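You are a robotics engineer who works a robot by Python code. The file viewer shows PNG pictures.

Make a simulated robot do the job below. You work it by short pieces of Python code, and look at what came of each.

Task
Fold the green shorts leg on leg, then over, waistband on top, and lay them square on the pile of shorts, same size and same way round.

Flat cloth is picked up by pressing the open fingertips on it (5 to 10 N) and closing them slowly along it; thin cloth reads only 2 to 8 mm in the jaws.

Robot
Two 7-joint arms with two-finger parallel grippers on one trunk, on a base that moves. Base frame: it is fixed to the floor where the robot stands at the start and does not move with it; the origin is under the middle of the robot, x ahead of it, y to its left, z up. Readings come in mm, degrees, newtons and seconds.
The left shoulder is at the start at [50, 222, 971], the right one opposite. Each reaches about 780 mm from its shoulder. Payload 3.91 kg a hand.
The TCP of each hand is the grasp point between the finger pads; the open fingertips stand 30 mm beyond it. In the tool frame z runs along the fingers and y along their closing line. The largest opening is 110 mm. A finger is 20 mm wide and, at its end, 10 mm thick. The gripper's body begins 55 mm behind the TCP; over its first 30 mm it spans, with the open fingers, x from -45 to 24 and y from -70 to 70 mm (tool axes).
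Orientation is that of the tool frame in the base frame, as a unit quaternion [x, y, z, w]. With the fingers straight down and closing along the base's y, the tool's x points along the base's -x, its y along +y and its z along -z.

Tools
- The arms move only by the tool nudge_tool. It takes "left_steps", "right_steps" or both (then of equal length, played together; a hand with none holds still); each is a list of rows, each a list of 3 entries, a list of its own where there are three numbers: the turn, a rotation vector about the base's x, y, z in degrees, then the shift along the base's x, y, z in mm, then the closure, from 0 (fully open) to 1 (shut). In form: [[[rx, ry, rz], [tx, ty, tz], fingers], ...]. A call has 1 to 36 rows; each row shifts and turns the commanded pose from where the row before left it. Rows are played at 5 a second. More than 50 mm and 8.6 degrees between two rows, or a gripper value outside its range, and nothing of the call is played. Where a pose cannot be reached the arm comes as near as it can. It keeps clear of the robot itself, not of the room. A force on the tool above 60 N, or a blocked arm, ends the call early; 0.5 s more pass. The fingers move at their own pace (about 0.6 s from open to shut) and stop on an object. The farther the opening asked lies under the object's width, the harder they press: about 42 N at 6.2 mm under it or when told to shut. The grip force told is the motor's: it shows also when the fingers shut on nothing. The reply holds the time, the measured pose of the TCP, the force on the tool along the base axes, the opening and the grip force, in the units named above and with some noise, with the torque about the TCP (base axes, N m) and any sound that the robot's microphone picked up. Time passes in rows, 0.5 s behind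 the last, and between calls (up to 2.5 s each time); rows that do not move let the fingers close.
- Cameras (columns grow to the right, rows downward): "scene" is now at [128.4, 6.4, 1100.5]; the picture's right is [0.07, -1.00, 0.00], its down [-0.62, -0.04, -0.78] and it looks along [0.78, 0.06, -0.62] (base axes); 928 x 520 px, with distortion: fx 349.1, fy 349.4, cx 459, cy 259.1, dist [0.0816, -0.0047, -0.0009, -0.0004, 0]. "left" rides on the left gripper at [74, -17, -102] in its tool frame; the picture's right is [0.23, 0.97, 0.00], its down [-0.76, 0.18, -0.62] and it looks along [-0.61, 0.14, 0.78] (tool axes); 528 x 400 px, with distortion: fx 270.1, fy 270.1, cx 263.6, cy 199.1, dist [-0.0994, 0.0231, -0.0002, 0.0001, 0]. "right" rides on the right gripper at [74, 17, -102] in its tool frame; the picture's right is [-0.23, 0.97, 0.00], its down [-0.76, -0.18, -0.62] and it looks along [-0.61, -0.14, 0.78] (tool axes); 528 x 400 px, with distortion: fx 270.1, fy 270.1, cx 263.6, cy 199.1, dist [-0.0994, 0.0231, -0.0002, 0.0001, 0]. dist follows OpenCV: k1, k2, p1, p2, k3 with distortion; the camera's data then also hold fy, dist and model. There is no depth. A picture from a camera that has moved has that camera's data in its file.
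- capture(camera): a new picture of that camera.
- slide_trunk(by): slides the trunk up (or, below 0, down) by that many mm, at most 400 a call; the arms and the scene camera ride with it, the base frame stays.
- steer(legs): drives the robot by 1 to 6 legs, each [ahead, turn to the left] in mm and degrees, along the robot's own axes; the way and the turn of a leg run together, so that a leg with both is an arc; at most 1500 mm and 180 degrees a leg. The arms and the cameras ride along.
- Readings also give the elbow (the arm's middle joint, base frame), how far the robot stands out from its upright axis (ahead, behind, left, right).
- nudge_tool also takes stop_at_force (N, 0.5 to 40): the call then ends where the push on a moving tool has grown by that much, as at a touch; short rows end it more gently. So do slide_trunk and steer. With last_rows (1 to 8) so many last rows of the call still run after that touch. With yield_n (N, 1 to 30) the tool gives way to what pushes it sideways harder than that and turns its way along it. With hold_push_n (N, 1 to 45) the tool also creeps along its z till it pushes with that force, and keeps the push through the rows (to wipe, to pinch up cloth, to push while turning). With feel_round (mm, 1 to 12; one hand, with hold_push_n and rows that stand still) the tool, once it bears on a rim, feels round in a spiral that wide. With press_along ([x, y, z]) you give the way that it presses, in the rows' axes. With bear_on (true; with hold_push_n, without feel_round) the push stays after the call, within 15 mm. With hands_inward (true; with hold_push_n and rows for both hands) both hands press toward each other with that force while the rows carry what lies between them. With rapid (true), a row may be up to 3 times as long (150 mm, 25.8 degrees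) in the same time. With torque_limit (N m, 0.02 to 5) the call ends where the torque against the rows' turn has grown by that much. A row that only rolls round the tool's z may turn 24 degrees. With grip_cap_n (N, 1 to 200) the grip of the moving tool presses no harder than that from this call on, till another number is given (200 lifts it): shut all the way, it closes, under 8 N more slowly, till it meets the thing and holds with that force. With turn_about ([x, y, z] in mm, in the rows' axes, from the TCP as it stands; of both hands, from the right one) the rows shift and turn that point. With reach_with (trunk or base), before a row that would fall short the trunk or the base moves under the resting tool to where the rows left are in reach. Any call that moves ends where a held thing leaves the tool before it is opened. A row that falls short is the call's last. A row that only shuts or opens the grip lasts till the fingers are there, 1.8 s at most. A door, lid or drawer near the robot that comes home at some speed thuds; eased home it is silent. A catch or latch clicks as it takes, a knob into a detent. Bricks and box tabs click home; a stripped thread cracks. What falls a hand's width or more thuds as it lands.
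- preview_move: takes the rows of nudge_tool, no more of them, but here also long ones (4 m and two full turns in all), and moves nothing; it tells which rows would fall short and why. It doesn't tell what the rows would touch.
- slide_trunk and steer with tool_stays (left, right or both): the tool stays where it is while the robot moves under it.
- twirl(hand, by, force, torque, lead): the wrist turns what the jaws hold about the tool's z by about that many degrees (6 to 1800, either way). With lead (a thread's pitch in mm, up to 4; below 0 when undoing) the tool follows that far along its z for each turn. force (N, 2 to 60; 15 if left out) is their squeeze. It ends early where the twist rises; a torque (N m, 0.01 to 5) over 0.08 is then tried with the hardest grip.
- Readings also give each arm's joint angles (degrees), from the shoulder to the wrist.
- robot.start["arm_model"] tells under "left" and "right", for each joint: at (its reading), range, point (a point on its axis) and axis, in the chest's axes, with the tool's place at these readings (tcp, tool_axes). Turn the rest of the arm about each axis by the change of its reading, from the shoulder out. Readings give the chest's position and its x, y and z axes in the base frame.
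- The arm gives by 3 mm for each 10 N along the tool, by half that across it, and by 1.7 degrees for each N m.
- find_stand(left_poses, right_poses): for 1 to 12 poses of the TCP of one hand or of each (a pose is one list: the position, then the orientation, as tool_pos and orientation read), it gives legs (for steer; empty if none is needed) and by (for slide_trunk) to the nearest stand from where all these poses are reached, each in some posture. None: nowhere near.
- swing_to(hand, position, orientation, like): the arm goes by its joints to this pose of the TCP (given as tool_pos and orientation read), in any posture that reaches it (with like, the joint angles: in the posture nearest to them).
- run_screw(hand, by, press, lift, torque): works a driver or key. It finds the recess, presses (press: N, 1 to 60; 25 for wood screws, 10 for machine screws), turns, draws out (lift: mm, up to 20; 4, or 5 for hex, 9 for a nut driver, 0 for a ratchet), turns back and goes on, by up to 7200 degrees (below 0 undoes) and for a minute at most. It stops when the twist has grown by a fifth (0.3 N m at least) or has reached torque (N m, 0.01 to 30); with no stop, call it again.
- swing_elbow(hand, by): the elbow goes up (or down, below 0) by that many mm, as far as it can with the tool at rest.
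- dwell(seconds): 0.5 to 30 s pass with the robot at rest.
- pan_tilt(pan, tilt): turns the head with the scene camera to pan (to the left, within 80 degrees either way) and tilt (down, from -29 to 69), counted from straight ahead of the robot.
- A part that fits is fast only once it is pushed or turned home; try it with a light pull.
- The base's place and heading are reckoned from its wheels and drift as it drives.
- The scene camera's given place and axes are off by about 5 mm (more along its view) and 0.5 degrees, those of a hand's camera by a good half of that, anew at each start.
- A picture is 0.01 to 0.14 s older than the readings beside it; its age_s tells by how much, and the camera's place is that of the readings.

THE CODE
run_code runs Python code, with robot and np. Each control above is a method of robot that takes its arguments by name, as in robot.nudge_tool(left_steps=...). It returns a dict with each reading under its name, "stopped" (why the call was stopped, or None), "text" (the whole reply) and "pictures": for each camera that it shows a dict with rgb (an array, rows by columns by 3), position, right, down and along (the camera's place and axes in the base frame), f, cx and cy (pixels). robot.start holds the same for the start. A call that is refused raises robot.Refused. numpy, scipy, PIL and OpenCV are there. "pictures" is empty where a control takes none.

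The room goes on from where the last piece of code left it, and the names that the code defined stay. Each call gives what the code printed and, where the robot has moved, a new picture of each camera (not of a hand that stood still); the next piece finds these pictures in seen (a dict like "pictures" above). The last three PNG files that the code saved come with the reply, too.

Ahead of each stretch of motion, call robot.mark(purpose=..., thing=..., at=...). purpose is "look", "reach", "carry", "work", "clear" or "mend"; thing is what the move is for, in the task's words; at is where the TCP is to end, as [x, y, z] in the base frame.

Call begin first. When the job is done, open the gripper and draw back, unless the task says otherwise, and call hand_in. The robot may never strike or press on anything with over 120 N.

Request:
begin()

```text
The code runs in /workdir/runs/start0.
time: 0.0
left_tool_pos: [499.3, 240.8, 1072.2]
left_orientation: [-0.001, 1.0, -0.001, -0.001]
left_contact_force: [0.0, 0.0, 0.0]
left_ft_torque: [0.0, 0.0, 0.0]
left_width: 109.9
left_finger_force: 0.0
left_joint angles: [127.6, 29.1, -100.2, 56.0, -66.7, 115.2, -150.8]
left_elbow: [266.0, 350.0, 1133.0]
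right_tool_pos: [315.9, -129.5, 1059.3]
right_orientation: [0.0, 1.0, 0.001, 0.0]
right_contact_force: [0.0, 0.0, 0.0]
right_ft_torque: [0.0, 0.0, 0.0]
right_width: 109.9
right_finger_force: 0.0
right_joint angles: [123.4, 35.4, -73.6, 103.0, -51.8, 115.1, -99.3]
right_elbow: [259.0, -379.0, 1115.0]
trunk travel left (down, up): [-213.0, 270.0]
robot x, y, heading: [1.4, 0.9, 0.1]
stands out: [550.0, 290.0, 420.0, 440.0]
chest position: [0.0, -0.0, 970.9]
chest axes: [[1.0, 0.0, 0.0], [0.0, 1.0, 0.0], [0.0, 0.0, 1.0]]
head pan, tilt: [4.1, 38.6]
at 0 s; pictures: scene, right, left
```

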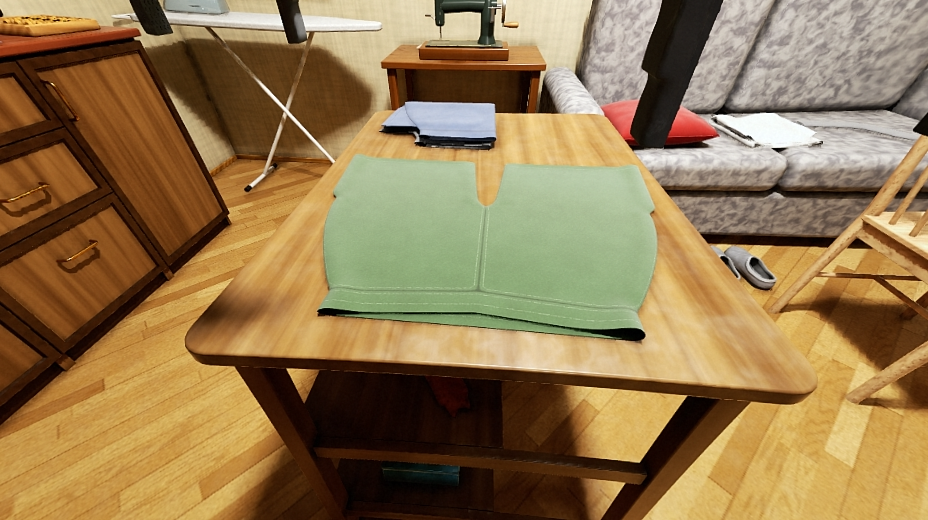

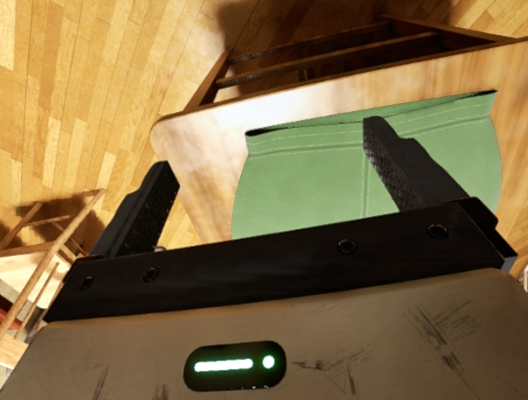

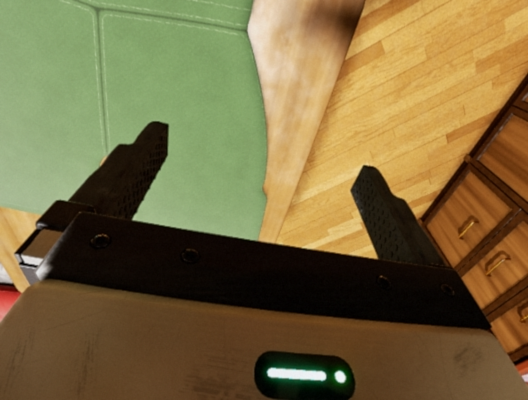

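```python
import numpy as np, cv2, os
from PIL import Image
print(robot.start.keys())
P=robot.start['pictures']
for k,v in P.items():
    print(k,{a:(b if a!='rgb' else b.shape) for a,b in v.items()})
print(robot.start['arm_model'])
def up(rgb,box,s,name):
    im=Image.fromarray(np.asarray(rgb).astype(np.uint8)).crop(box)
    im=im.resize((int(im.width*s),int(im.height*s)),Image.LANCZOS); im.save(name)
up(P['scene']['rgb'],(360,85,520,165),8,'pile.png')
up(P['scene']['rgb'],(290,135,690,360),3.5,'shorts.png')
print(os.getcwd())
```

```text
dict_keys(['stopped', 'text', 'time', 'left_tool_pos', 'left_orientation', 'left_contact_force', 'left_ft_torque', 'left_width', 'left_finger_force', 'left_joint angles', 'left_elbow', 'right_tool_pos', 'right_orientation', 'right_contact_force', 'right_ft_torque', 'right_width', 'right_finger_force', 'right_joint angles', 'right_elbow', 'trunk travel left (down, up)', 'robot x, y, heading', 'stands out', 'chest position', 'chest axes', 'head pan, tilt', 'pictures', 'arm_model'])
scene {'position': array([ 128.4,    6.4, 1100.5]), 'right': array([ 0.0717, -0.9974,  0.    ]), 'down': array([-0.6229, -0.0448, -0.7811]), 'along': array([ 0.779 ,  0.056 , -0.6245]), 'f': 349.1, 'cx': 459.0, 'cy': 259.1, 'fy': 349.4, 'dist': array([ 0.0816, -0.0047, -0.0009, -0.0004,  0.    ]), 'model': 'radial', 'age_s': 0.017, 'rgb': (520, 928, 3)}
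right {'position': array([ 242.1, -112.7, 1161.9]), 'right': array([0.2279, 0.9737, 0.0037]), 'down': array([ 0.761 , -0.1805,  0.6231]), 'along': array([ 0.6074, -0.1393, -0.782 ]), 'f': 270.1, 'cx': 263.6, 'cy': 199.1, 'fy': 270.1, 'dist': array([-0.0994,  0.0231, -0.0002,  0.0001,  0.    ]), 'model': 'radial', 'age_s': 0.027, 'rgb': (400, 528, 3)}
left {'position': array([ 426.4,  223.2, 1175.8]), 'right': array([-2.286e-01,  9.735e-01,  1.000e-04]), 'down': array([0.7618, 0.1789, 0.6226]), 'along': array([ 0.6062,  0.1424, -0.7825]), 'f': 270.1, 'cx': 263.6, 'cy': 199.1, 'fy': 270.1, 'dist': array([-0.0994,  0.0231, -0.0002,  0.0001,  0.    ]), 'model': 'radial', 'age_s': 0.042, 'rgb': (400, 528, 3)}
{'left': {'at': [127.62, 29.14, -100.17, 55.97, -66.72, 115.16, -150.8], 'range': [[-66.0, 170.0], [-23.0, 147.0], [-147.0, 147.0], [2.0, 144.0], [-164.0, 164.0], [-115.0, 115.0], [-172.0, 172.0]], 'point': [[50.0, 157.8, 0.0], [50.0, 222.2, 0.0], [111.8, 265.7, 47.6], [265.6, 350.0, 161.7], [344.5, 327.1, 208.0], [499.5, 241.0, 291.2], [499.4, 240.9, 236.2]], 'axis': [[0.0, -1.0, 0.0], [-0.6105, 0.0, 0.792], [-0.6918, -0.487, -0.5332], [0.5327, 0.1543, -0.8321], [-0.7911, 0.4399, -0.425], [0.4865, 0.8737, -0.0015], [0.0009, 0.0012, 1.0]], 'slides': [False, False, False, False, False, False, False], 'tcp': [499.3, 240.8, 101.3], 'tool_axes': [[-1.0, -0.0016, 0.0009], [-0.0016, 1.0, -0.0012], [-0.0009, -0.0012, -1.0]]}, 'right': {'at': [123.38, 35.43, -73.58, 103.04, -51.83, 115.12, -99.35], 'range': [[-66.0, 170.0], [-23.0, 147.0], [-147.0, 147.0], [2.0, 144.0], [-164.0, 164.0], [-115.0, 115.0], [-172.0, 172.0]], 'point': [[50.0, -157.8, 0.0], [50.0, -222.2, 0.0], [110.7, -274.0, 40.0], [258.7, -379.1, 144.3], [286.9, -304.6, 194.8], [315.8, -129.9, 278.4], [315.8, -129.8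, 223.4]], 'axis': [[0.0, -1.0, 0.0], [0.5502, 0.0, -0.835], [0.6804, -0.5796, 0.4484], [-0.6646, -0.2303, 0.7108], [0.1473, 0.8922, 0.4268], [-0.9866, 0.163, -0.0002], [0.0006, 0.0024, -1.0]], 'slides': [False, False, False, False, False, False, False], 'tcp': [315.9, -129.5, 88.4], 'tool_axes': [[-1.0, 0.0006, -0.0006], [0.0006, 1.0, 0.0024], [0.0006, 0.0024, -1.0]]}}
/workdir/runs/start0
at 0 s; pictures: pile.png, shorts.png
```

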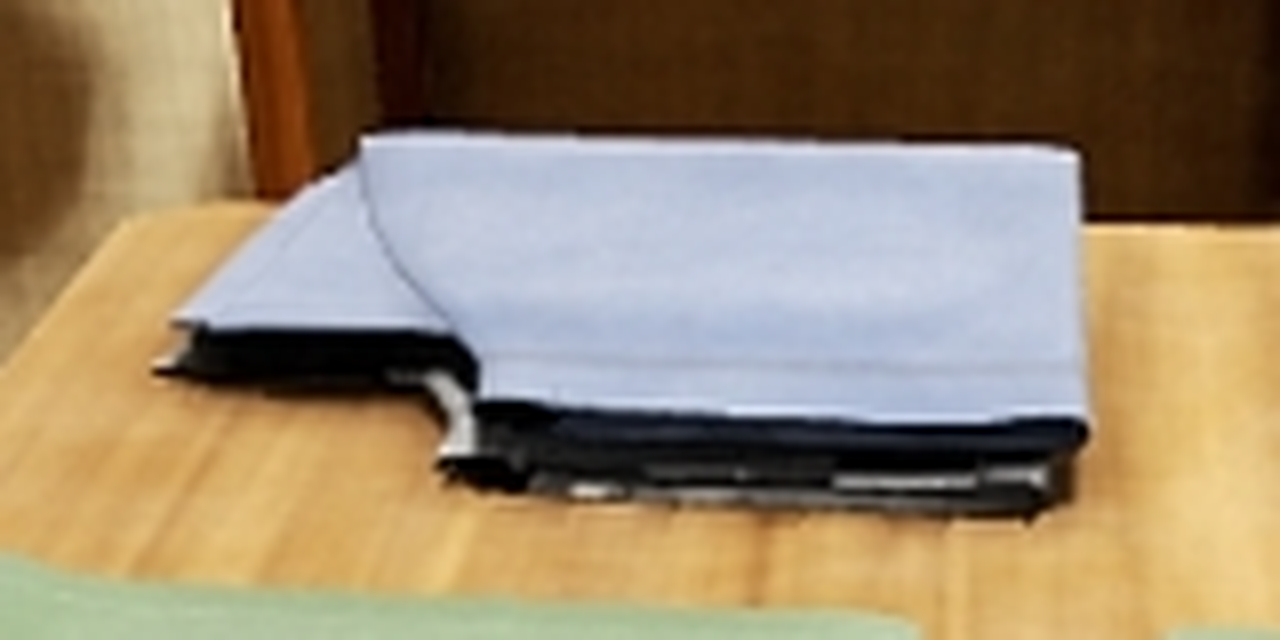

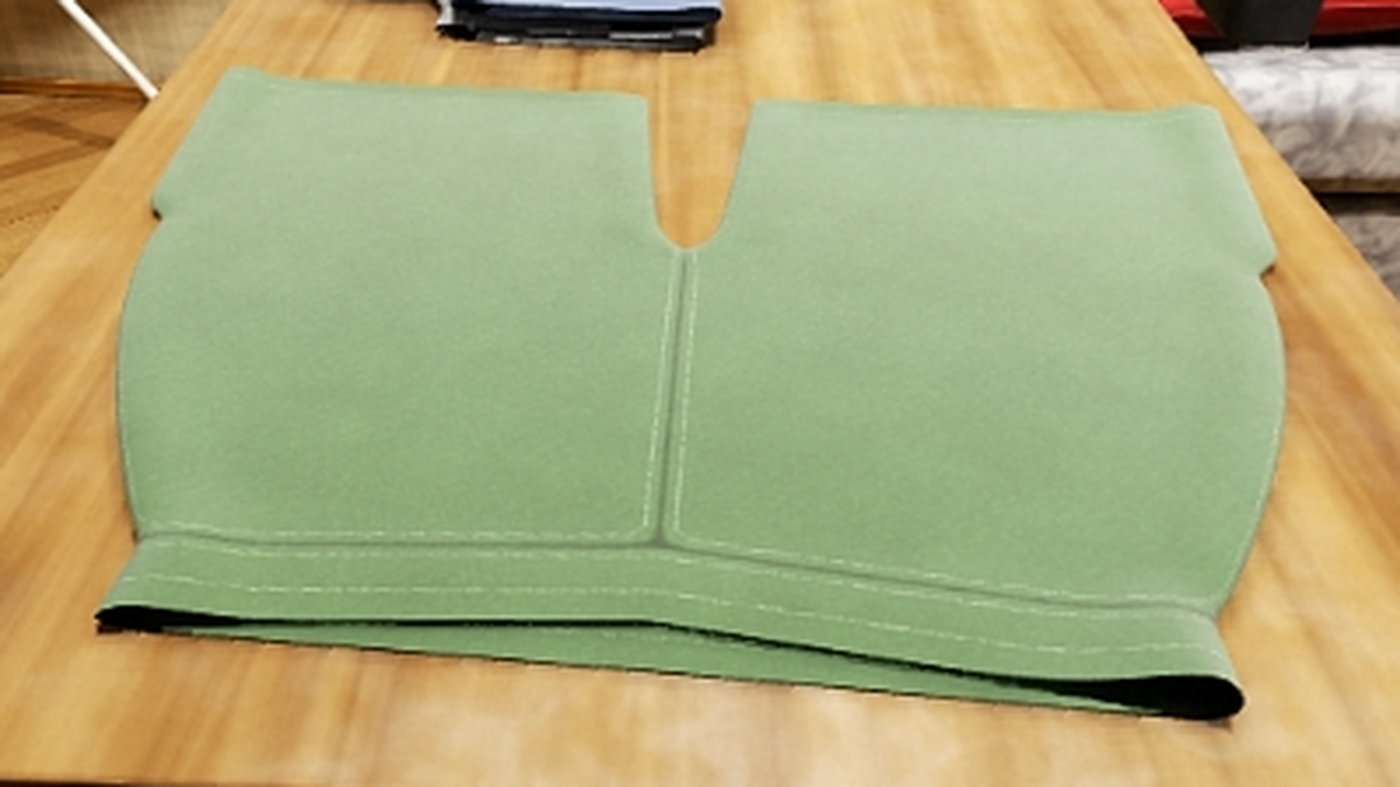

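```python
def Kof(c): return np.array([[c['f'],0,c['cx']],[0,c.get('fy',c['f']),c['cy']],[0,0,1.]])
def Rof(c): return np.array([c['right'],c['down'],c['along']],float)
def ray(c,uv):
    p=cv2.undistortPointsIter(np.array([[uv]],float),Kof(c),np.array(c['dist'],float),None,None,(3,100,1e-9))[0,0]
    d=Rof(c).T@np.array([p[0],p[1],1.]); return np.array(c['position'],float),d/np.linalg.norm(d)
def onz(c,uv,z):
    o,d=ray(c,uv); return o+d*(z-o[2])/d[2]
def proj(c,X):
    X=np.atleast_2d(np.array(X,float)); Y=(X-np.array(c['position']))@Rof(c).T
    return cv2.projectPoints(Y,np.zeros(3),np.zeros(3),Kof(c),np.array(c['dist'],float))[0][:,0]
def tri(obs):
    A=np.zeros((3,3));b=np.zeros(3);R=[ray(c,uv) for c,uv in obs]
    for o,d in R:
        M=np.eye(3)-np.outer(d,d);A+=M;b+=M@o
    X=np.linalg.solve(A,b)
    return X,[float(np.linalg.norm(np.cross(X-o,d))) for o,d in R]
S,L,R_=P['scene'],P['left'],P['right']
np.set_printoptions(precision=1,suppress=True)
print(tri([(S,(479,290)),(L,(97,10))]))
print(tri([(S,(334,196)),(L,(266,192))]))
print(tri([(S,(329,288.5)),(L,(247,31)),(R_,(491,115))]))
print(tri([(S,(318,313)),(R_,(496,92))]))
print(tri([(S,(644,337)),(R_,(246,134))]))
print(tri([(S,(638,310)),(R_,(248,155))]))
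up(L['rgb'],(0,0,528,300),2.5,'l.png'); up(R_['rgb'],(120,20,528,260),3,'r.png')
```

```text
(array([488.1,   5.5, 756. ]), [2.1312492381506813, 2.131249238150657])
(array([730.2, 297.8, 761.9]), [1.5383663544036337, 1.5383663544035617])
(array([469.5, 211.3, 764. ]), [0.7370400465629107, 1.4810046765799612, 2.163153693660241])
(array([431.6, 213.2, 758. ]), [1.1229102381538545, 1.122910238153808])
(array([ 405.7, -180.4,  780.6]), [3.959083069066181, 3.9590830690663608])
(array([ 439.6, -184.6,  786.9]), [2.1446555514274412, 2.1446555514274275])
at 0 s; pictures: l.png, r.png
```

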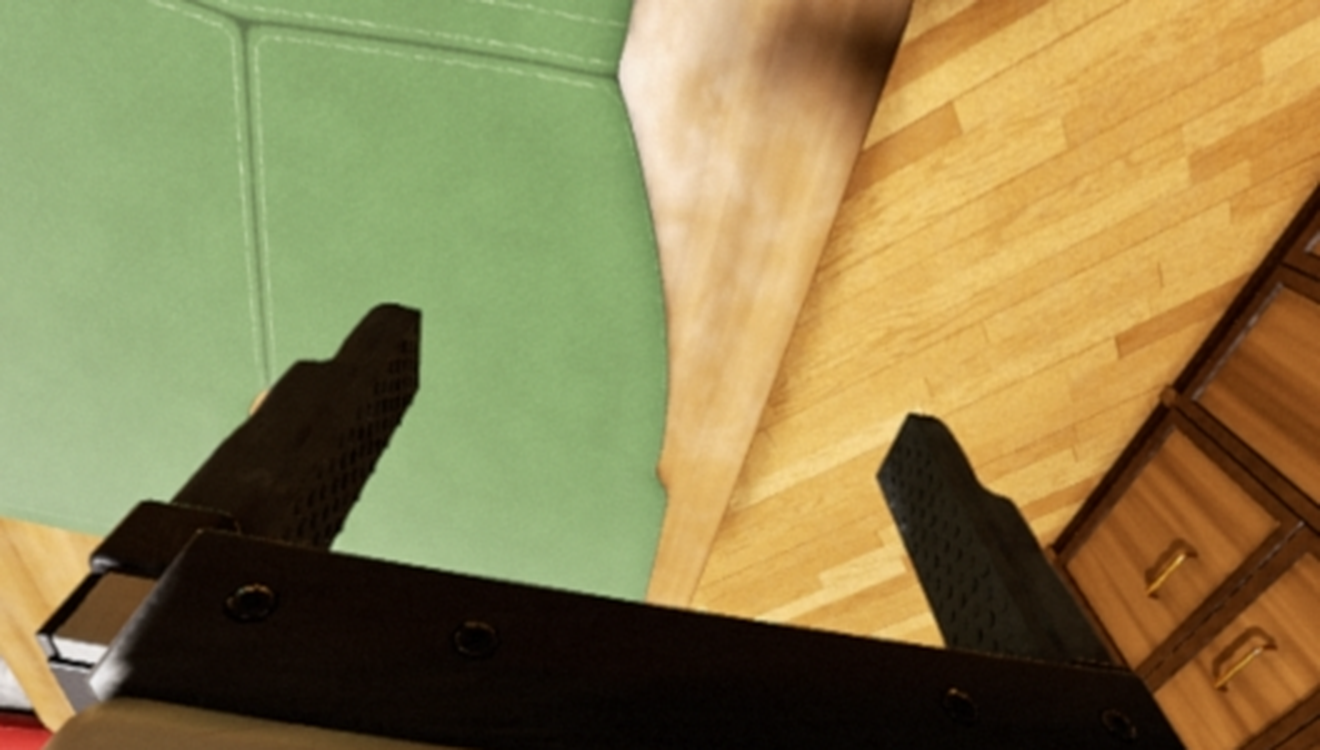

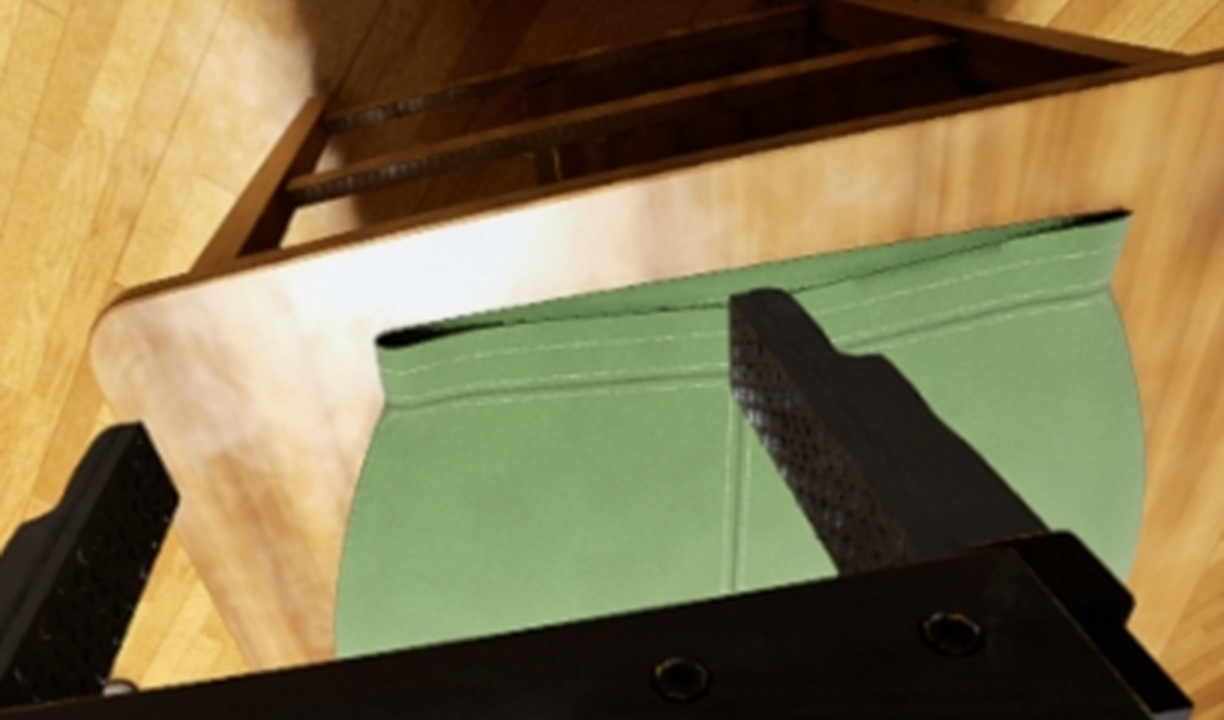

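```python
def ortho(c,z,xr=(330,1300),yr=(-420,420),s=1.0,name=None,grid=50,marks=()):
    xs=np.arange(xr[1],xr[0],-1/s); ys=np.arange(yr[1],yr[0],-1/s)
    X,Y=np.meshgrid(xs,ys,indexing='ij')
    W=np.stack([X,Y,np.full_like(X,z)],-1).reshape(-1,3)
    Yc=(W-np.array(c['position']))@Rof(c).T
    xn=Yc[:,0]/Yc[:,2]; yn=Yc[:,1]/Yc[:,2]; r2=xn**2+yn**2
    k1,k2,p1,p2,k3=c['dist']
    rad=1+k1*r2+k2*r2**2+k3*r2**3
    xd=xn*rad+2*p1*xn*yn+p2*(r2+2*xn**2); yd=yn*rad+p1*(r2+2*yn**2)+2*p2*xn*yn
    u=c['f']*xd+c['cx']; v=c.get('fy',c['f'])*yd+c['cy']
    bad=(Yc[:,2]<=1)|(r2>4); u[bad]=-10
    im=cv2.remap(np.asarray(c['rgb']).astype(np.uint8),u.reshape(X.shape).astype(np.float32),v.reshape(X.shape).astype(np.float32),cv2.INTER_CUBIC)
    raw=im.copy()
    if grid:
        ov=im.copy()
        for x in range(int(np.ceil(xr[0]/grid)*grid),xr[1],grid):
            r=int((xr[1]-x)*s); cv2.line(ov,(0,r),(im.shape[1],r),(255,255,255),1)
        for y in range(int(np.ceil(yr[0]/grid)*grid),yr[1],grid):
            q=int((yr[1]-y)*s); cv2.line(ov,(q,0),(q,im.shape[0]),(255,255,255),1)
        im=cv2.addWeighted(ov,0.3,im,0.7,0)
        for x in range(int(np.ceil(xr[0]/grid)*grid),xr[1],grid):
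            cv2.putText(im,str(x),(2,int((xr[1]-x)*s)-2),0,0.4,(255,255,0),1)
        for y in range(int(np.ceil(yr[0]/grid)*grid),yr[1],grid):
            cv2.putText(im,str(y),(int((yr[1]-y)*s)+2,12),0,0.4,(255,255,0),1)
    for m in marks:
        cv2.circle(im,(int((yr[1]-m[1])*s),int((xr[1]-m[0])*s)),3,(255,0,0),-1)
    if name: Image.fromarray(im).save(name)
    return raw
ortho(S,754,xr=(330,1400),s=1.1,name='top.png')
def s35(u,v): return (290+(u+.5)/3.5-.5,135+(v+.5)/3.5-.5)
for n,uv in dict(wL=(97,628),wR=(1235,718),wC=(660,668),seamC=(660,541),crotch=(685,248),hemLo=(232,68),hemLi=(645,96),hemRi=(757,100),hemRo=(1212,105),nL=(153,212),nR=(1276,262)).items():
    print(n,onz(S,s35(*uv),755))
def s8(u,v): return (360+(u+.5)/8-.5,85+(v+.5)/8-.5)
for z in (775,785,795):
  print(z)
  for n,uv in dict(farL=(362,138),farR=(1078,152),wR=(1088,420),wL=(480,400),hemL=(175,320)).items():
    print(' ',n,onz(S,s8(*uv),z))
for n,uv in dict(wR=(1040,518),wL=(440,480),hemL=(155,375)).items():
    print(' bottom',n,onz(S,s8(*uv),752))
```

```text
wL [431.3 213.8 755. ]
wR [ 419.7 -194.7  755. ]
wC [425.7   3.2 755. ]
seamC [492.6   5.  755. ]
crotch [730.2  -2.  755. ]
hemLo [956.6 322.2 755. ]
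hemLi [933.9  28.3 755. ]
hemRi [932.1 -48.  755. ]
hemRo [ 935.8 -344.6  755. ]
nL [746.9 305.1 755. ]
nR [ 733.2 -316.   755. ]
775
  farL [1343.7  271.7  775. ]
  farR [1347.3  -20.9  775. ]
  wR [1047.3  -22.9  775. ]
  wL [1051.  177.  775.]
  hemL [1117.9  294.5  775. ]
785
  farL [1306.4  263.5  785. ]
  farR [1309.8  -20.   785. ]
  wR [1019.1  -22.   785. ]
  wL [1022.6  171.7  785. ]
  hemL [1087.5  285.7  785. ]
795
  farL [1269.1  255.4  795. ]
  farR [1272.4  -19.2  795. ]
  wR [990.9 -21.1 795. ]
  wL [994.3 166.5 795. ]
  hemL [1057.1  276.8  795. ]
 bottom wR [1023.3   -8.8  752. ]
 bottom wL [1041.   190.5  752. ]
 bottom hemL [1129.5  308.   752. ]
at 0 s; pictures: top.png
```

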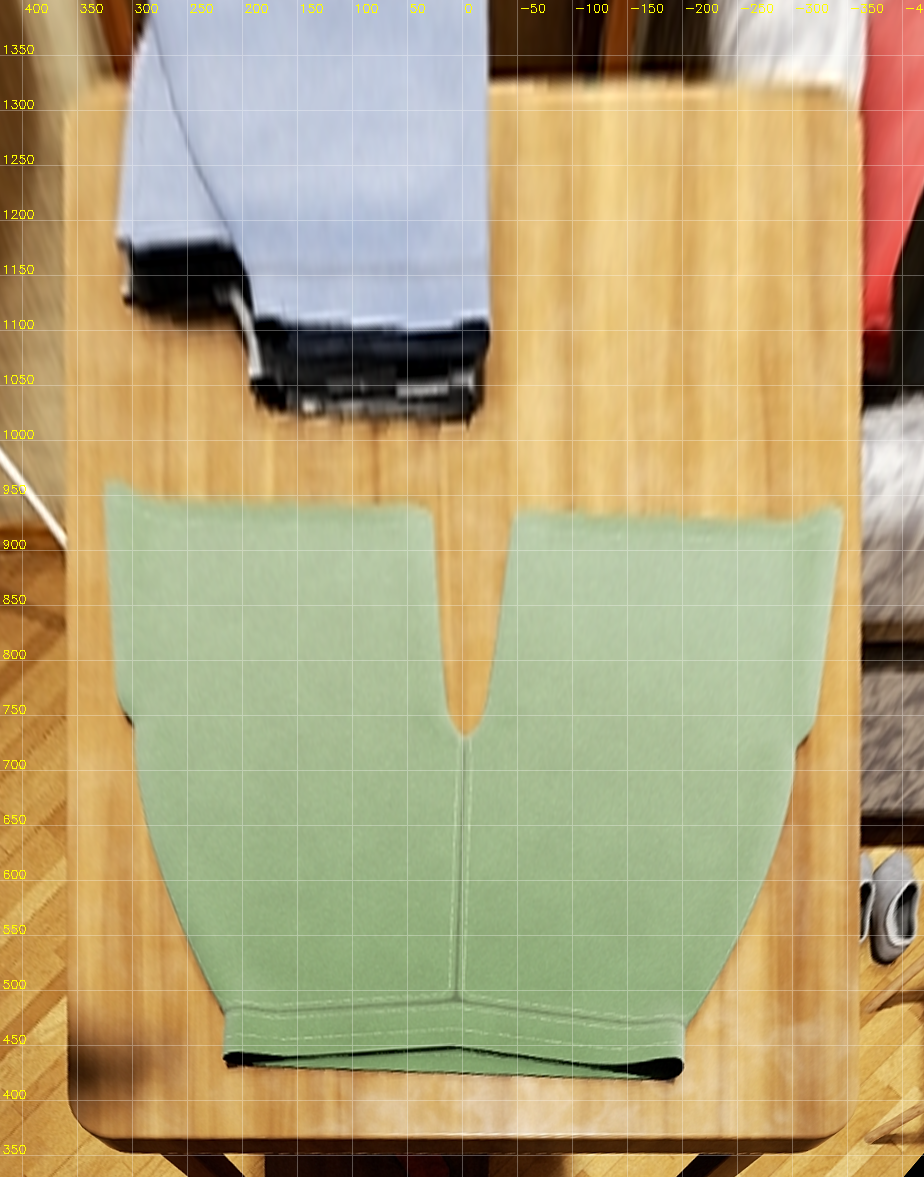

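```python
ortho(S,0,xr=(-200,3200),yr=(-2000,2000),s=0.3,name='floor.png',grid=200)
for n,uv in dict(cabFar=(229,222),cabMid=(168,277),cabNear=(65,367),iron1=(247,190),iron2=(273,167),sofa=(720,243),sofa2=(830,246),slip=(770,288),slip2=(712,250),chair1=(768,318),chair2=(850,400),wall=(237,157)).items():
    print(n,onz(S,uv,0))
q=[0,1,0,0]
print(robot.find_stand(left_poses=[[900,300,780]+q],right_poses=[[450,180,780]+q]))
print(robot.find_stand(left_poses=[[1290,250,820]+q],right_poses=[[1290,0,820]+q]))
print(robot.find_stand(left_poses=[[450,-180,780]+q],right_poses=[[900,-300,780]+q]))
```

```text
cabFar [1739.2 1413.     0. ]
cabMid [1276.  1409.2    0. ]
cabNear [ 813.7 1406.1    0. ]
iron1 [2111.7 1516.3    0. ]
iron2 [2466.  1522.1    0. ]
sofa [ 1727.8 -1222.      0. ]
sofa2 [ 1731.9 -1703.8     0. ]
slip [ 1395.9 -1260.1     0. ]
slip2 [ 1663.8 -1156.1     0. ]
chair1 [ 1213.7 -1149.6     0. ]
chair2 [  876.4 -1180.9     0. ]
wall [2603.6 1855.3    0. ]
{'stopped': None, 'text': 'legs: [[0.0, 52.1], [855.1, 0.0], [0.0, -112.1]]\nby: 0.0', 'legs': [[0.0, 52.1], [855.1, 0.0], [0.0, -112.1]], 'by': 0.0, 'pictures': {}}
{'stopped': None, 'text': 'legs: None\nby: None', 'legs': None, 'by': None, 'pictures': {}}
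{'stopped': None, 'text': 'legs: [[0.0, -37.9], [855.1, 0.0], [0.0, 52.9]]\nby: -100.0', 'legs': [[0.0, -37.9], [855.1, 0.0], [0.0, 52.9]], 'by': -100.0, 'pictures': {}}
at 0 s; pictures: scene, floor.png
```

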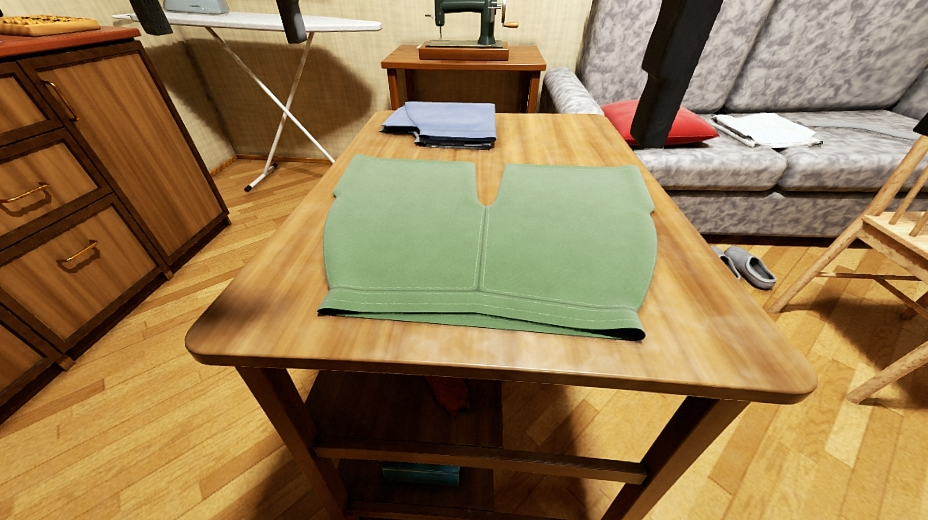

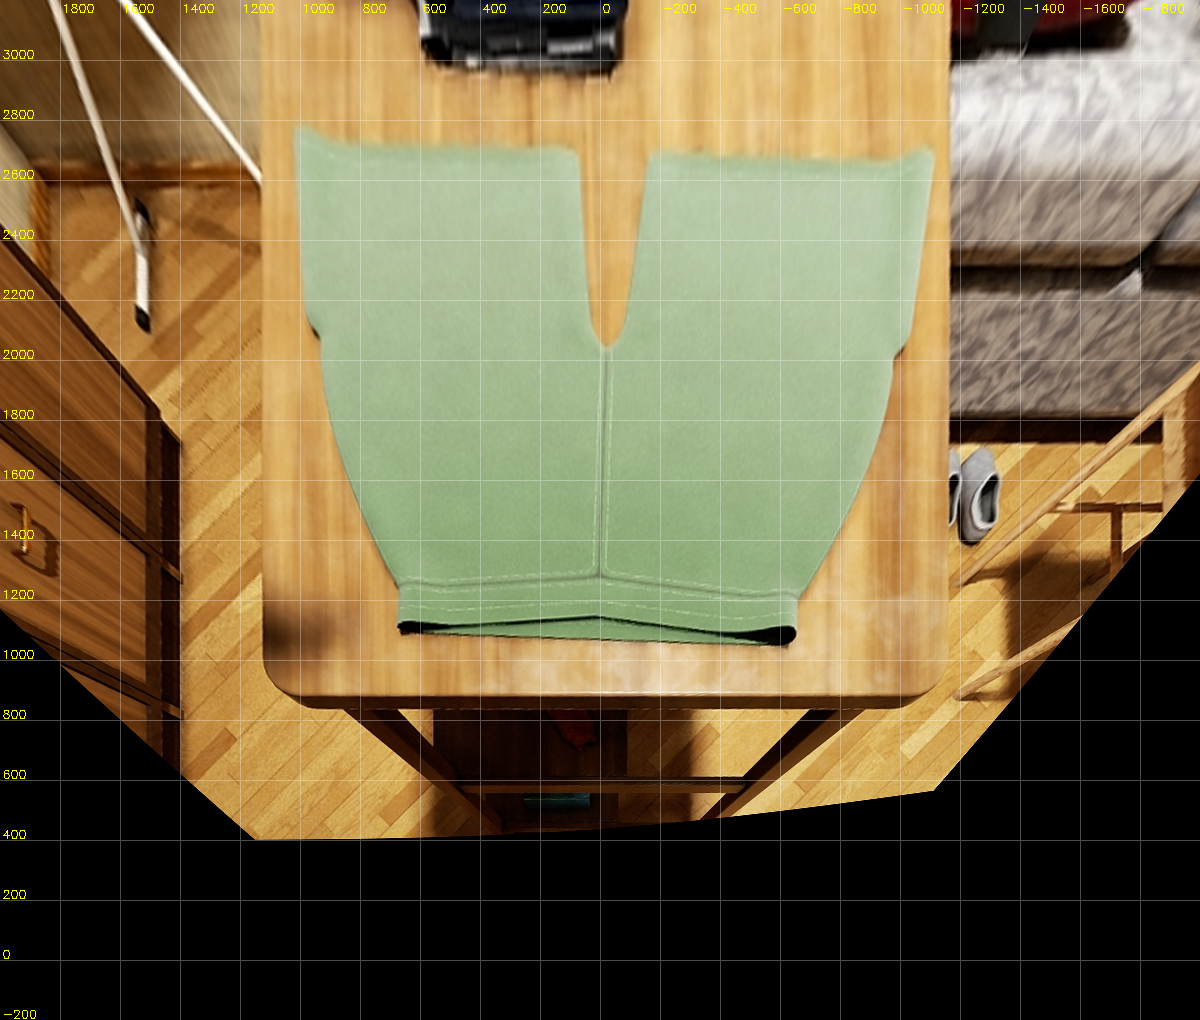

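```python
from scipy.spatial.transform import Rotation as Rot
def legs2pose(legs,start=(1.4,0.9,0.1)):
    x,y,h=start
    for a,t in legs:
        if abs(t)<1e-6: x+=a*np.cos(np.radians(h)); y+=a*np.sin(np.radians(h))
        else:
            r=a/np.radians(t); x+=r*(np.sin(np.radians(h+t))-np.sin(np.radians(h))); y-=r*(np.cos(np.radians(h+t))-np.cos(np.radians(h)))
        h+=t
    return np.array([x,y,h])
R0=Rot.from_quat([0,1,0,0])
def ori(yaw=0,tilt=0):
    # fingers down, yawed; tilt leans the fingers forward (along yaw)
    return Rot.from_euler('z',yaw,degrees=True)*Rot.from_euler('y',-tilt,degrees=True)*R0
def fs(l=None,r=None):
    kw={}
    if l: kw['left_poses']=[list(map(float,p))+o.as_quat().tolist() for p,o in l]
    if r: kw['right_poses']=[list(map(float,p))+o.as_quat().tolist() for p,o in r]
    a=robot.find_stand(**kw)
    return None if a['legs'] is None else (legs2pose(a['legs']),a['by'])
for x in (600,650,700,750,800,850):
    print(x,fs([((x,222,785),ori())],[((x,-222,785),ori())]))
for y in (-100,0,50,100,150):
    print('right side',y,fs([((450,y,785),ori(90)),((450,-190,785),ori(90))],[((900,y,785),ori(90)),((900,-310,785),ori(90))]))
for y in (100,50,0,-50,-100):
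    print('left side',y,fs([((900,y,785),ori(-90)),((900,310,785),ori(-90))],[((450,y,785),ori(-90)),((450,190,785),ori(-90))]))
print('leg foot',onz(R_,(226.7,52.3),0),onz(R_,(120+812/3,20+5/3),0))
print('bar R',tri([(S,(645,470)),(R_,(120+287/3,20+184/3))]),'bar L',tri([(S,(315,442)),(R_,(120+950/3,20+36/3))]))
```

```text
600 (array([76.4,  1. ,  0.1]), 0.0)
650 (array([76.4,  1. ,  0.1]), 0.0)
700 None
750 (array([ 751.9, -448.2,   60.1]), -100.0)
800 (array([ 827.2, -447.5,   60.1]), -100.0)
850 None
right side -100 (array([ 602.4, -598. ,   90.1]), 0.0)
right side 0 (array([ 827.1, -523.1,   90.1]), 0.0)
right side 50 (array([ 827.1, -523.1,   90.1]), 0.0)
right side 100 None
right side 150 None
left side 100 (array([675.2, 677.1, -89.9]), 0.0)
left side 50 None
left side 0 None
left side -50 None
left side -100 None
leg foot [ 394.8 -292.7    0. ] [423.2 340.7   0. ]
bar R (array([ 383.3, -260.3,  499.8]), [0.7223507939272651, 0.7223507939273646]) bar L (array([393. , 268.1, 472.5]), [3.974765564374232, 3.974765564374272])
at 0 s; pictures: scene
```

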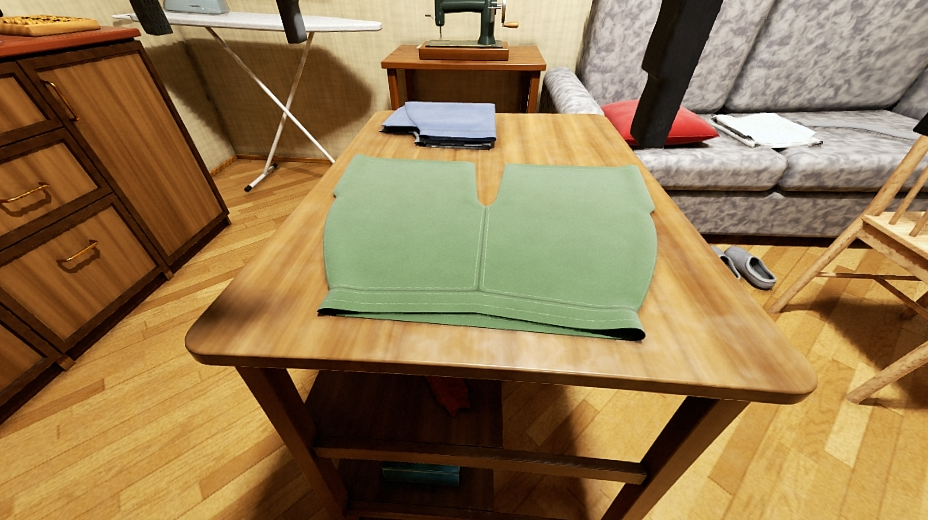

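```python
AM=robot.start['arm_model']
def fk(side,q):
    m=AM[side]; T=np.eye(4); pts=[]
    for i in range(7):
        a=np.array(m['axis'][i]);a=a/np.linalg.norm(a);p=np.array(m['point'][i])
        pts.append((T@np.r_[p,1])[:3])
        Rm=Rot.from_rotvec(a*np.radians(q[i]-m['at'][i])).as_matrix()
        Ti=np.eye(4);Ti[:3,:3]=Rm;Ti[:3,3]=p-Rm@p
        T=T@Ti
    return (T@np.r_[m['tcp'],1])[:3],T[:3,:3]@np.array(m['tool_axes']).T,np.array(pts)
for s in('left','right'):
    p,Rm,pts=fk(s,[0]*7); print(s,p,Rm.round(2).tolist(),pts.round(0).tolist())
    p,Rm,pts=fk(s,[0,0,0,90,0,0,0]); print(s,p,Rm.round(2).tolist(),pts.round(0).tolist())
cur=robot.start
def row_to(side,pos,o,cl=0,st=None):
    st=st or cur
    r=(o*Rot.from_quat(st[side+'_orientation']).inv()).as_rotvec(degrees=True)
    return [r.tolist(),(np.array(pos,float)-st[side+'_tool_pos']).tolist(),cl]
for x in (590,605,620,635):
    print(x,robot.preview_move(right_steps=[row_to('right',(x,-222,785),ori(90))])['text'])
for y in (60,90,120,150,180,210,240):
    print('both',y,fs([((600,y,785),ori(90))],[((1040,y,785),ori(90))]))
for y in (150,180,210,240,270,300,330,360):
    print('right',y,fs(None,[((910,y,785),ori(90)),((910,-310,785),ori(90))]))
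```

```text
left [  50.1  222.3 -775.5] [[-1.0, 0.0, 0.0], [0.0, 1.0, 0.0], [-0.0, 0.0, -1.0]] [[50.0, 158.0, 0.0], [50.0, 222.0, 0.0], [50.0, 222.0, -89.0], [70.0, 222.0, -298.0], [50.0, 222.0, -390.0], [50.0, 222.0, -586.0], [50.0, 222.0, -641.0]]
left [ 547.8  222.2 -317.4] [[0.0, 0.0, 1.0], [0.0, 1.0, -0.0], [-1.0, 0.0, 0.0]] [[50.0, 158.0, 0.0], [50.0, 222.0, 0.0], [50.0, 222.0, -89.0], [70.0, 222.0, -298.0], [162.0, 222.0, -318.0], [358.0, 222.0, -317.0], [413.0, 222.0, -317.0]]
right [  50.2 -222.1 -775.6] [[-1.0, 0.0, 0.0], [0.0, 1.0, 0.0], [-0.0, 0.0, -1.0]] [[50.0, -158.0, 0.0], [50.0, -222.0, 0.0], [50.0, -222.0, -89.0], [70.0, -222.0, -298.0], [50.0, -222.0, -390.0], [50.0, -222.0, -586.0], [50.0, -222.0, -641.0]]
right [ 548.1 -222.2 -317.6] [[0.0, -0.0, 1.0], [0.0, 1.0, 0.0], [-1.0, 0.0, 0.0]] [[50.0, -158.0, 0.0], [50.0, -222.0, 0.0], [50.0, -222.0, -89.0], [70.0, -222.0, -298.0], [162.0, -222.0, -318.0], [358.0, -222.0, -318.0], [413.0, -222.0, -318.0]]
590 right hand would fall short: row 1 (row 1: joint 7 at its end (1 is at the shoulder); short by 187.0 mm and 42.0 degrees; another posture of the arm reaches the last pose; with reach_with the robot looks for a place from which the rows are in reach)
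605 right hand would fall short: row 1 (row 1: joint 7 at its end (1 is at the shoulder); short by 194.0 mm and 43.0 degrees; another posture of the arm reaches the last pose; with reach_with the robot looks for a place from which the rows are in reach)
620 right hand would fall short: row 1 (row 1: joint 7 at its end (1 is at the shoulder); short by 204.0 mm and 44.0 degrees; another posture of the arm reaches the last pose; with reach_with the robot looks for a place from which the rows are in reach)
635 right hand would fall short: row 1 (row 1: joint 7 at its end (1 is at the shoulder); short by 212.0 mm and 44.0 degrees; another posture of the arm reaches the last pose; with reach_with the robot looks for a place from which the rows are in reach)
both 60 (array([ 827.2, -447.5,   90.1]), -100.0)
both 90 (array([ 827.2, -447.5,   90.1]), -100.0)
both 120 (array([ 827.2, -447.5,   90.1]), -100.0)
both 150 None
both 180 (array([825.1, 677.5,  90.1]), 100.0)
both 210 (array([825.1, 677.5,  90.1]), 0.0)
both 240 (array([825.1, 677.5,  90.1]), 0.0)
right 150 None
right 180 None
right 210 None
right 240 None
right 270 None
right 300 None
right 330 None
right 360 None
at 0 s; pictures: scene
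```

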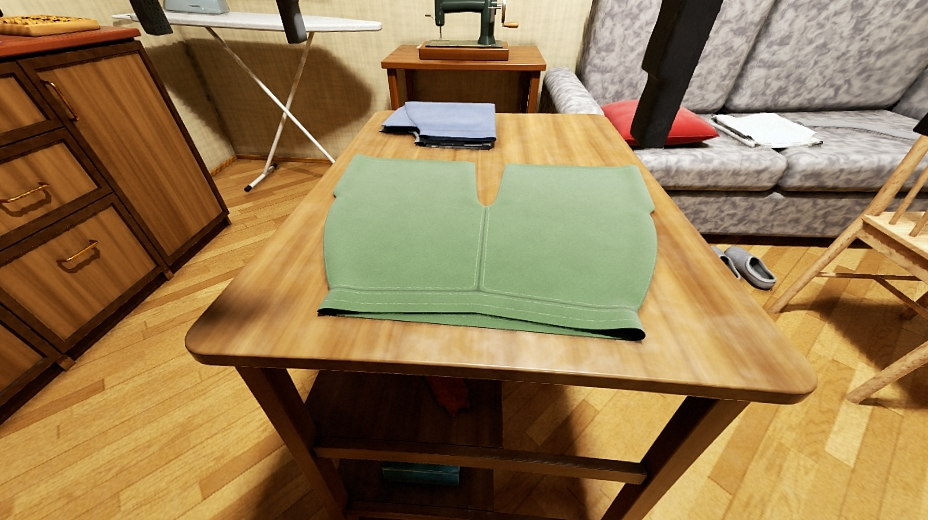

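```python
for side,y,yaw in (('right',-222,-90),('right',-222,0),('left',222,90),('left',222,0),('left',222,-90)):
  for x in (590,605,620,630,640):
    print(side,yaw,x,robot.preview_move(**{side+'_steps':[row_to(side,(x,y,785),ori(yaw))]})['text'][:230])
a=robot.preview_move(right_steps=[row_to('right',(500,-222,785),ori(-90))]); print(a)
```

```text
right -90 590 every row is in reach
right -90 605 every row is in reach
right -90 620 every row is in reach
right -90 630 every row is in reach
right -90 640 right hand would fall short: row 1 (row 1: the arm is stretched; short by 3.0 mm and 1.0 degrees; no clear posture reaches the last pose from here; it does with the base 100.0 mm ahead and 0.0 to the left; it does with the tool tu
right 0 590 every row is in reach
right 0 605 every row is in reach
right 0 620 every row is in reach
right 0 630 every row is in reach
right 0 640 right hand would fall short: row 1 (row 1: joint 7 at its end (1 is at the shoulder); short by 4.0 mm and 0.0 degrees; no clear posture reaches the last pose from here; it does with the base 100.0 mm ahead and 0.0 to the left; it 
left 90 590 every row is in reach
left 90 605 every row is in reach
left 90 620 every row is in reach
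left 90 630 every row is in reach
left 90 640 left hand would fall short: row 1 (row 1: the arm is stretched; short by 5.0 mm and 1.0 degrees; no clear posture reaches the last pose from here; it does with the base 100.0 mm ahead and 0.0 to the left; it does with the tool tur
left 0 590 every row is in reach
left 0 605 every row is in reach
left 0 620 every row is in reach
left 0 630 every row is in reach
left 0 640 left hand would fall short: row 1 (row 1: joint 7 at its end (1 is at the shoulder); short by 7.0 mm and 0.0 degrees; no clear posture reaches the last pose from here; it does with the base 100.0 mm ahead and 0.0 to the left; it d
left -90 590 left hand would fall short: row 1 (row 1: joint 6, 7 at its end (1 is at the shoulder); short by 210.0 mm and 63.0 degrees; another posture of the arm reaches the last pose; with reach_with the robot looks for a place from which t
left -90 605 left hand would fall short: row 1 (row 1: joint 6, 7 at its end (1 is at the shoulder); short by 218.0 mm and 64.0 degrees; another posture of the arm reaches the last pose; with reach_with the robot looks for a place from which t
left -90 620 left hand would fall short: row 1 (row 1: joint 6, 7 at its end (1 is at the shoulder); short by 226.0 mm and 65.0 degrees; another posture of the arm reaches the last pose; with reach_with the robot looks for a place from which t
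left -90 630 left hand would fall short: row 1 (row 1: joint 6, 7 at its end (1 is at the shoulder); short by 230.0 mm and 65.0 degrees; another posture of the arm reaches the last pose; with reach_with the robot looks for a place from which t
left -90 640 left hand would fall short: row 1 (row 1: joint 6, 7 at its end (1 is at the shoulder); short by 238.0 mm and 67.0 degrees; no clear posture reaches the last pose from here; it does with the base 100.0 mm ahead and 0.0 to the left
{'stopped': None, 'text': 'every row is in reach', 'every row is in reach': '', 'pictures': {}}
at 0 s; pictures: scene
```

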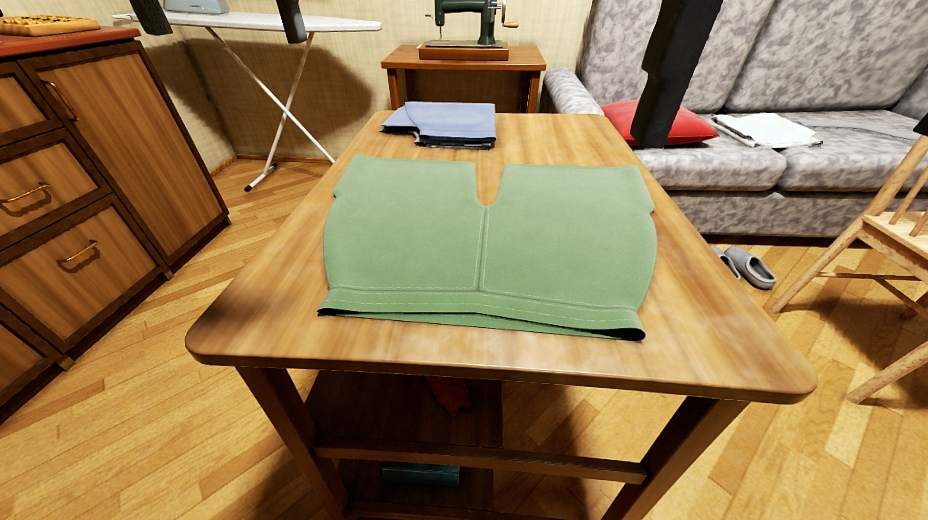

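```python
robot.mark(purpose='look',thing='way to the right side of the table',at=[316,-130,1059])
cur=robot.pan_tilt(pan=-58,tilt=48)
print(cur['text'])
c=cur['pictures'].get('scene') or robot.capture(camera='scene')['pictures']['scene']
S1=c
ortho(c,0,xr=(-800,1800),yr=(-2000,400),s=0.4,name='floor.png',grid=200)
```

```text
time: 1.7
left_tool_pos: [499.3, 240.8, 1072.2]
left_orientation: [-0.001, 1.0, -0.001, 0.0]
left_contact_force: [-0.2, -0.1, -0.1]
left_ft_torque: [0.03, -0.01, 0.0]
left_width: 109.9
left_finger_force: 0.0
left_joint angles: [127.6, 29.1, -100.2, 56.0, -66.7, 115.2, -150.8]
left_elbow: [266.0, 350.0, 1133.0]
right_tool_pos: [315.9, -129.4, 1059.3]
right_orientation: [0.0, 1.0, 0.001, 0.0]
right_contact_force: [0.1, -0.2, -0.8]
right_ft_torque: [0.0, -0.02, -0.01]
right_width: 109.9
right_finger_force: 0.1
right_joint angles: [123.4, 35.4, -73.6, 103.0, -51.8, 115.1, -99.3]
right_elbow: [259.0, -379.0, 1115.0]
trunk travel left (down, up): [-213.0, 270.0]
robot x, y, heading: [1.4, 0.9, 0.1]
stands out: [550.0, 290.0, 420.0, 440.0]
chest position: [0.0, -0.0, 970.9]
chest axes: [[1.0, 0.0, 0.0], [0.0, 1.0, 0.0], [0.0, 0.0, 1.0]]
head pan, tilt: [-57.9, 48.1]
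at 2 s; pictures: scene, floor.png
```

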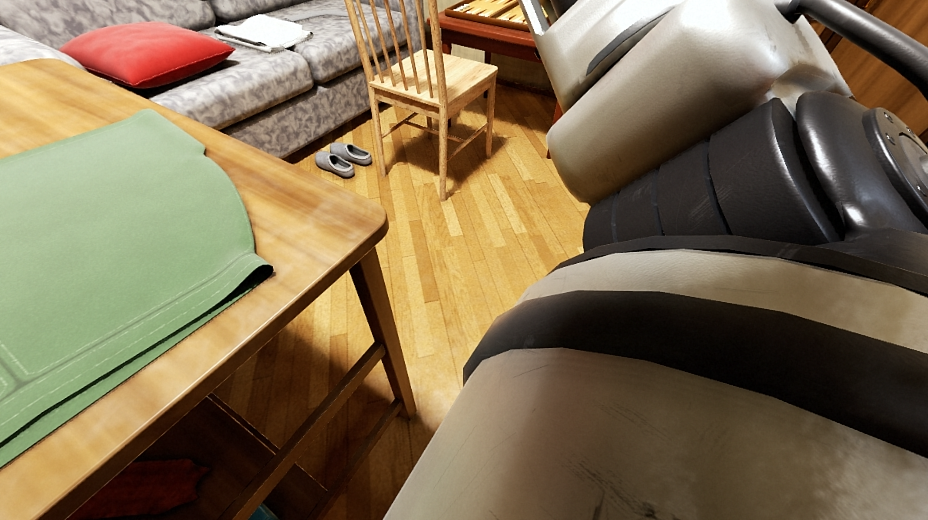

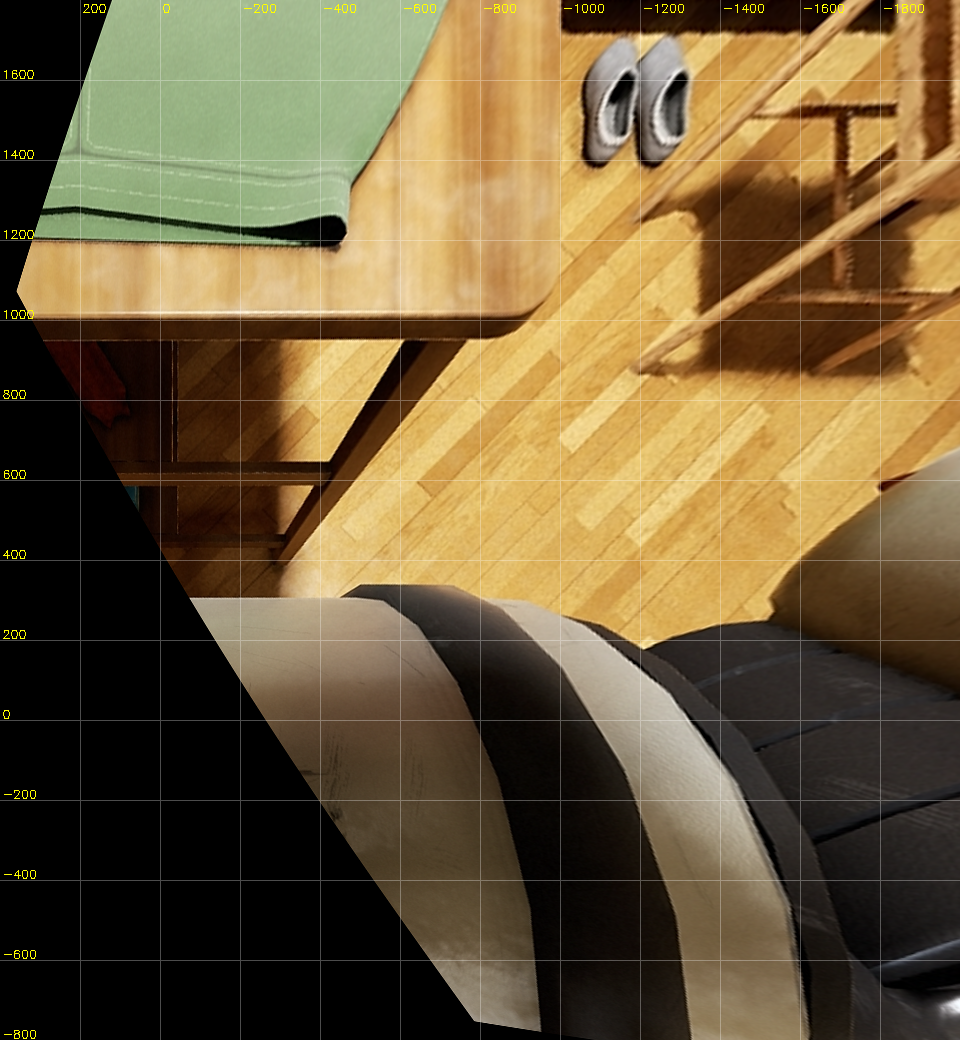

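```python
robot.mark(purpose='reach',thing='green shorts, right leg',at=[905,-310,900])
cur=robot.steer(legs=[[0,-85]])
cur=robot.pan_tilt(pan=0,tilt=52)
print(cur['text'])
c=cur['pictures'].get('scene') or robot.capture(camera='scene')['pictures']['scene']
S2=c
ortho(c,0,xr=(-800,1400),yr=(-2000,200),s=0.4,name='floor.png',grid=200)
```

```text
time: 7.3
left_tool_pos: [302.7, -464.3, 1071.7]
left_orientation: [0.659, 0.752, 0.0, -0.001]
left_contact_force: [0.0, 1.3, 0.2]
left_ft_torque: [-0.26, 0.02, 0.03]
left_width: 109.9
left_finger_force: 0.1
left_joint angles: [127.5, 29.2, -100.1, 56.1, -66.8, 115.1, -150.7]
left_elbow: [381.0, -219.0, 1132.0]
right_tool_pos: [-87.7, -330.0, 1059.2]
right_orientation: [0.66, 0.751, 0.001, 0.001]
right_contact_force: [0.3, -1.4, 0.4]
right_ft_torque: [0.02, 0.06, 0.02]
right_width: 109.9
right_finger_force: 0.1
right_joint angles: [123.3, 35.4, -73.5, 103.0, -51.9, 115.1, -99.3]
right_elbow: [-343.0, -305.0, 1115.0]
trunk travel left (down, up): [-213.0, 270.0]
robot x, y, heading: [4.7, -2.1, -82.6]
stands out: [550.0, 290.0, 420.0, 440.0]
chest position: [0.0, -0.0, 970.9]
chest axes: [[0.1287, -0.9917, 0.0], [0.9917, 0.1287, 0.0], [0.0, 0.0, 1.0]]
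head pan, tilt: [-0.1, 51.9]
at 7 s; pictures: scene, right, left, floor.png
```

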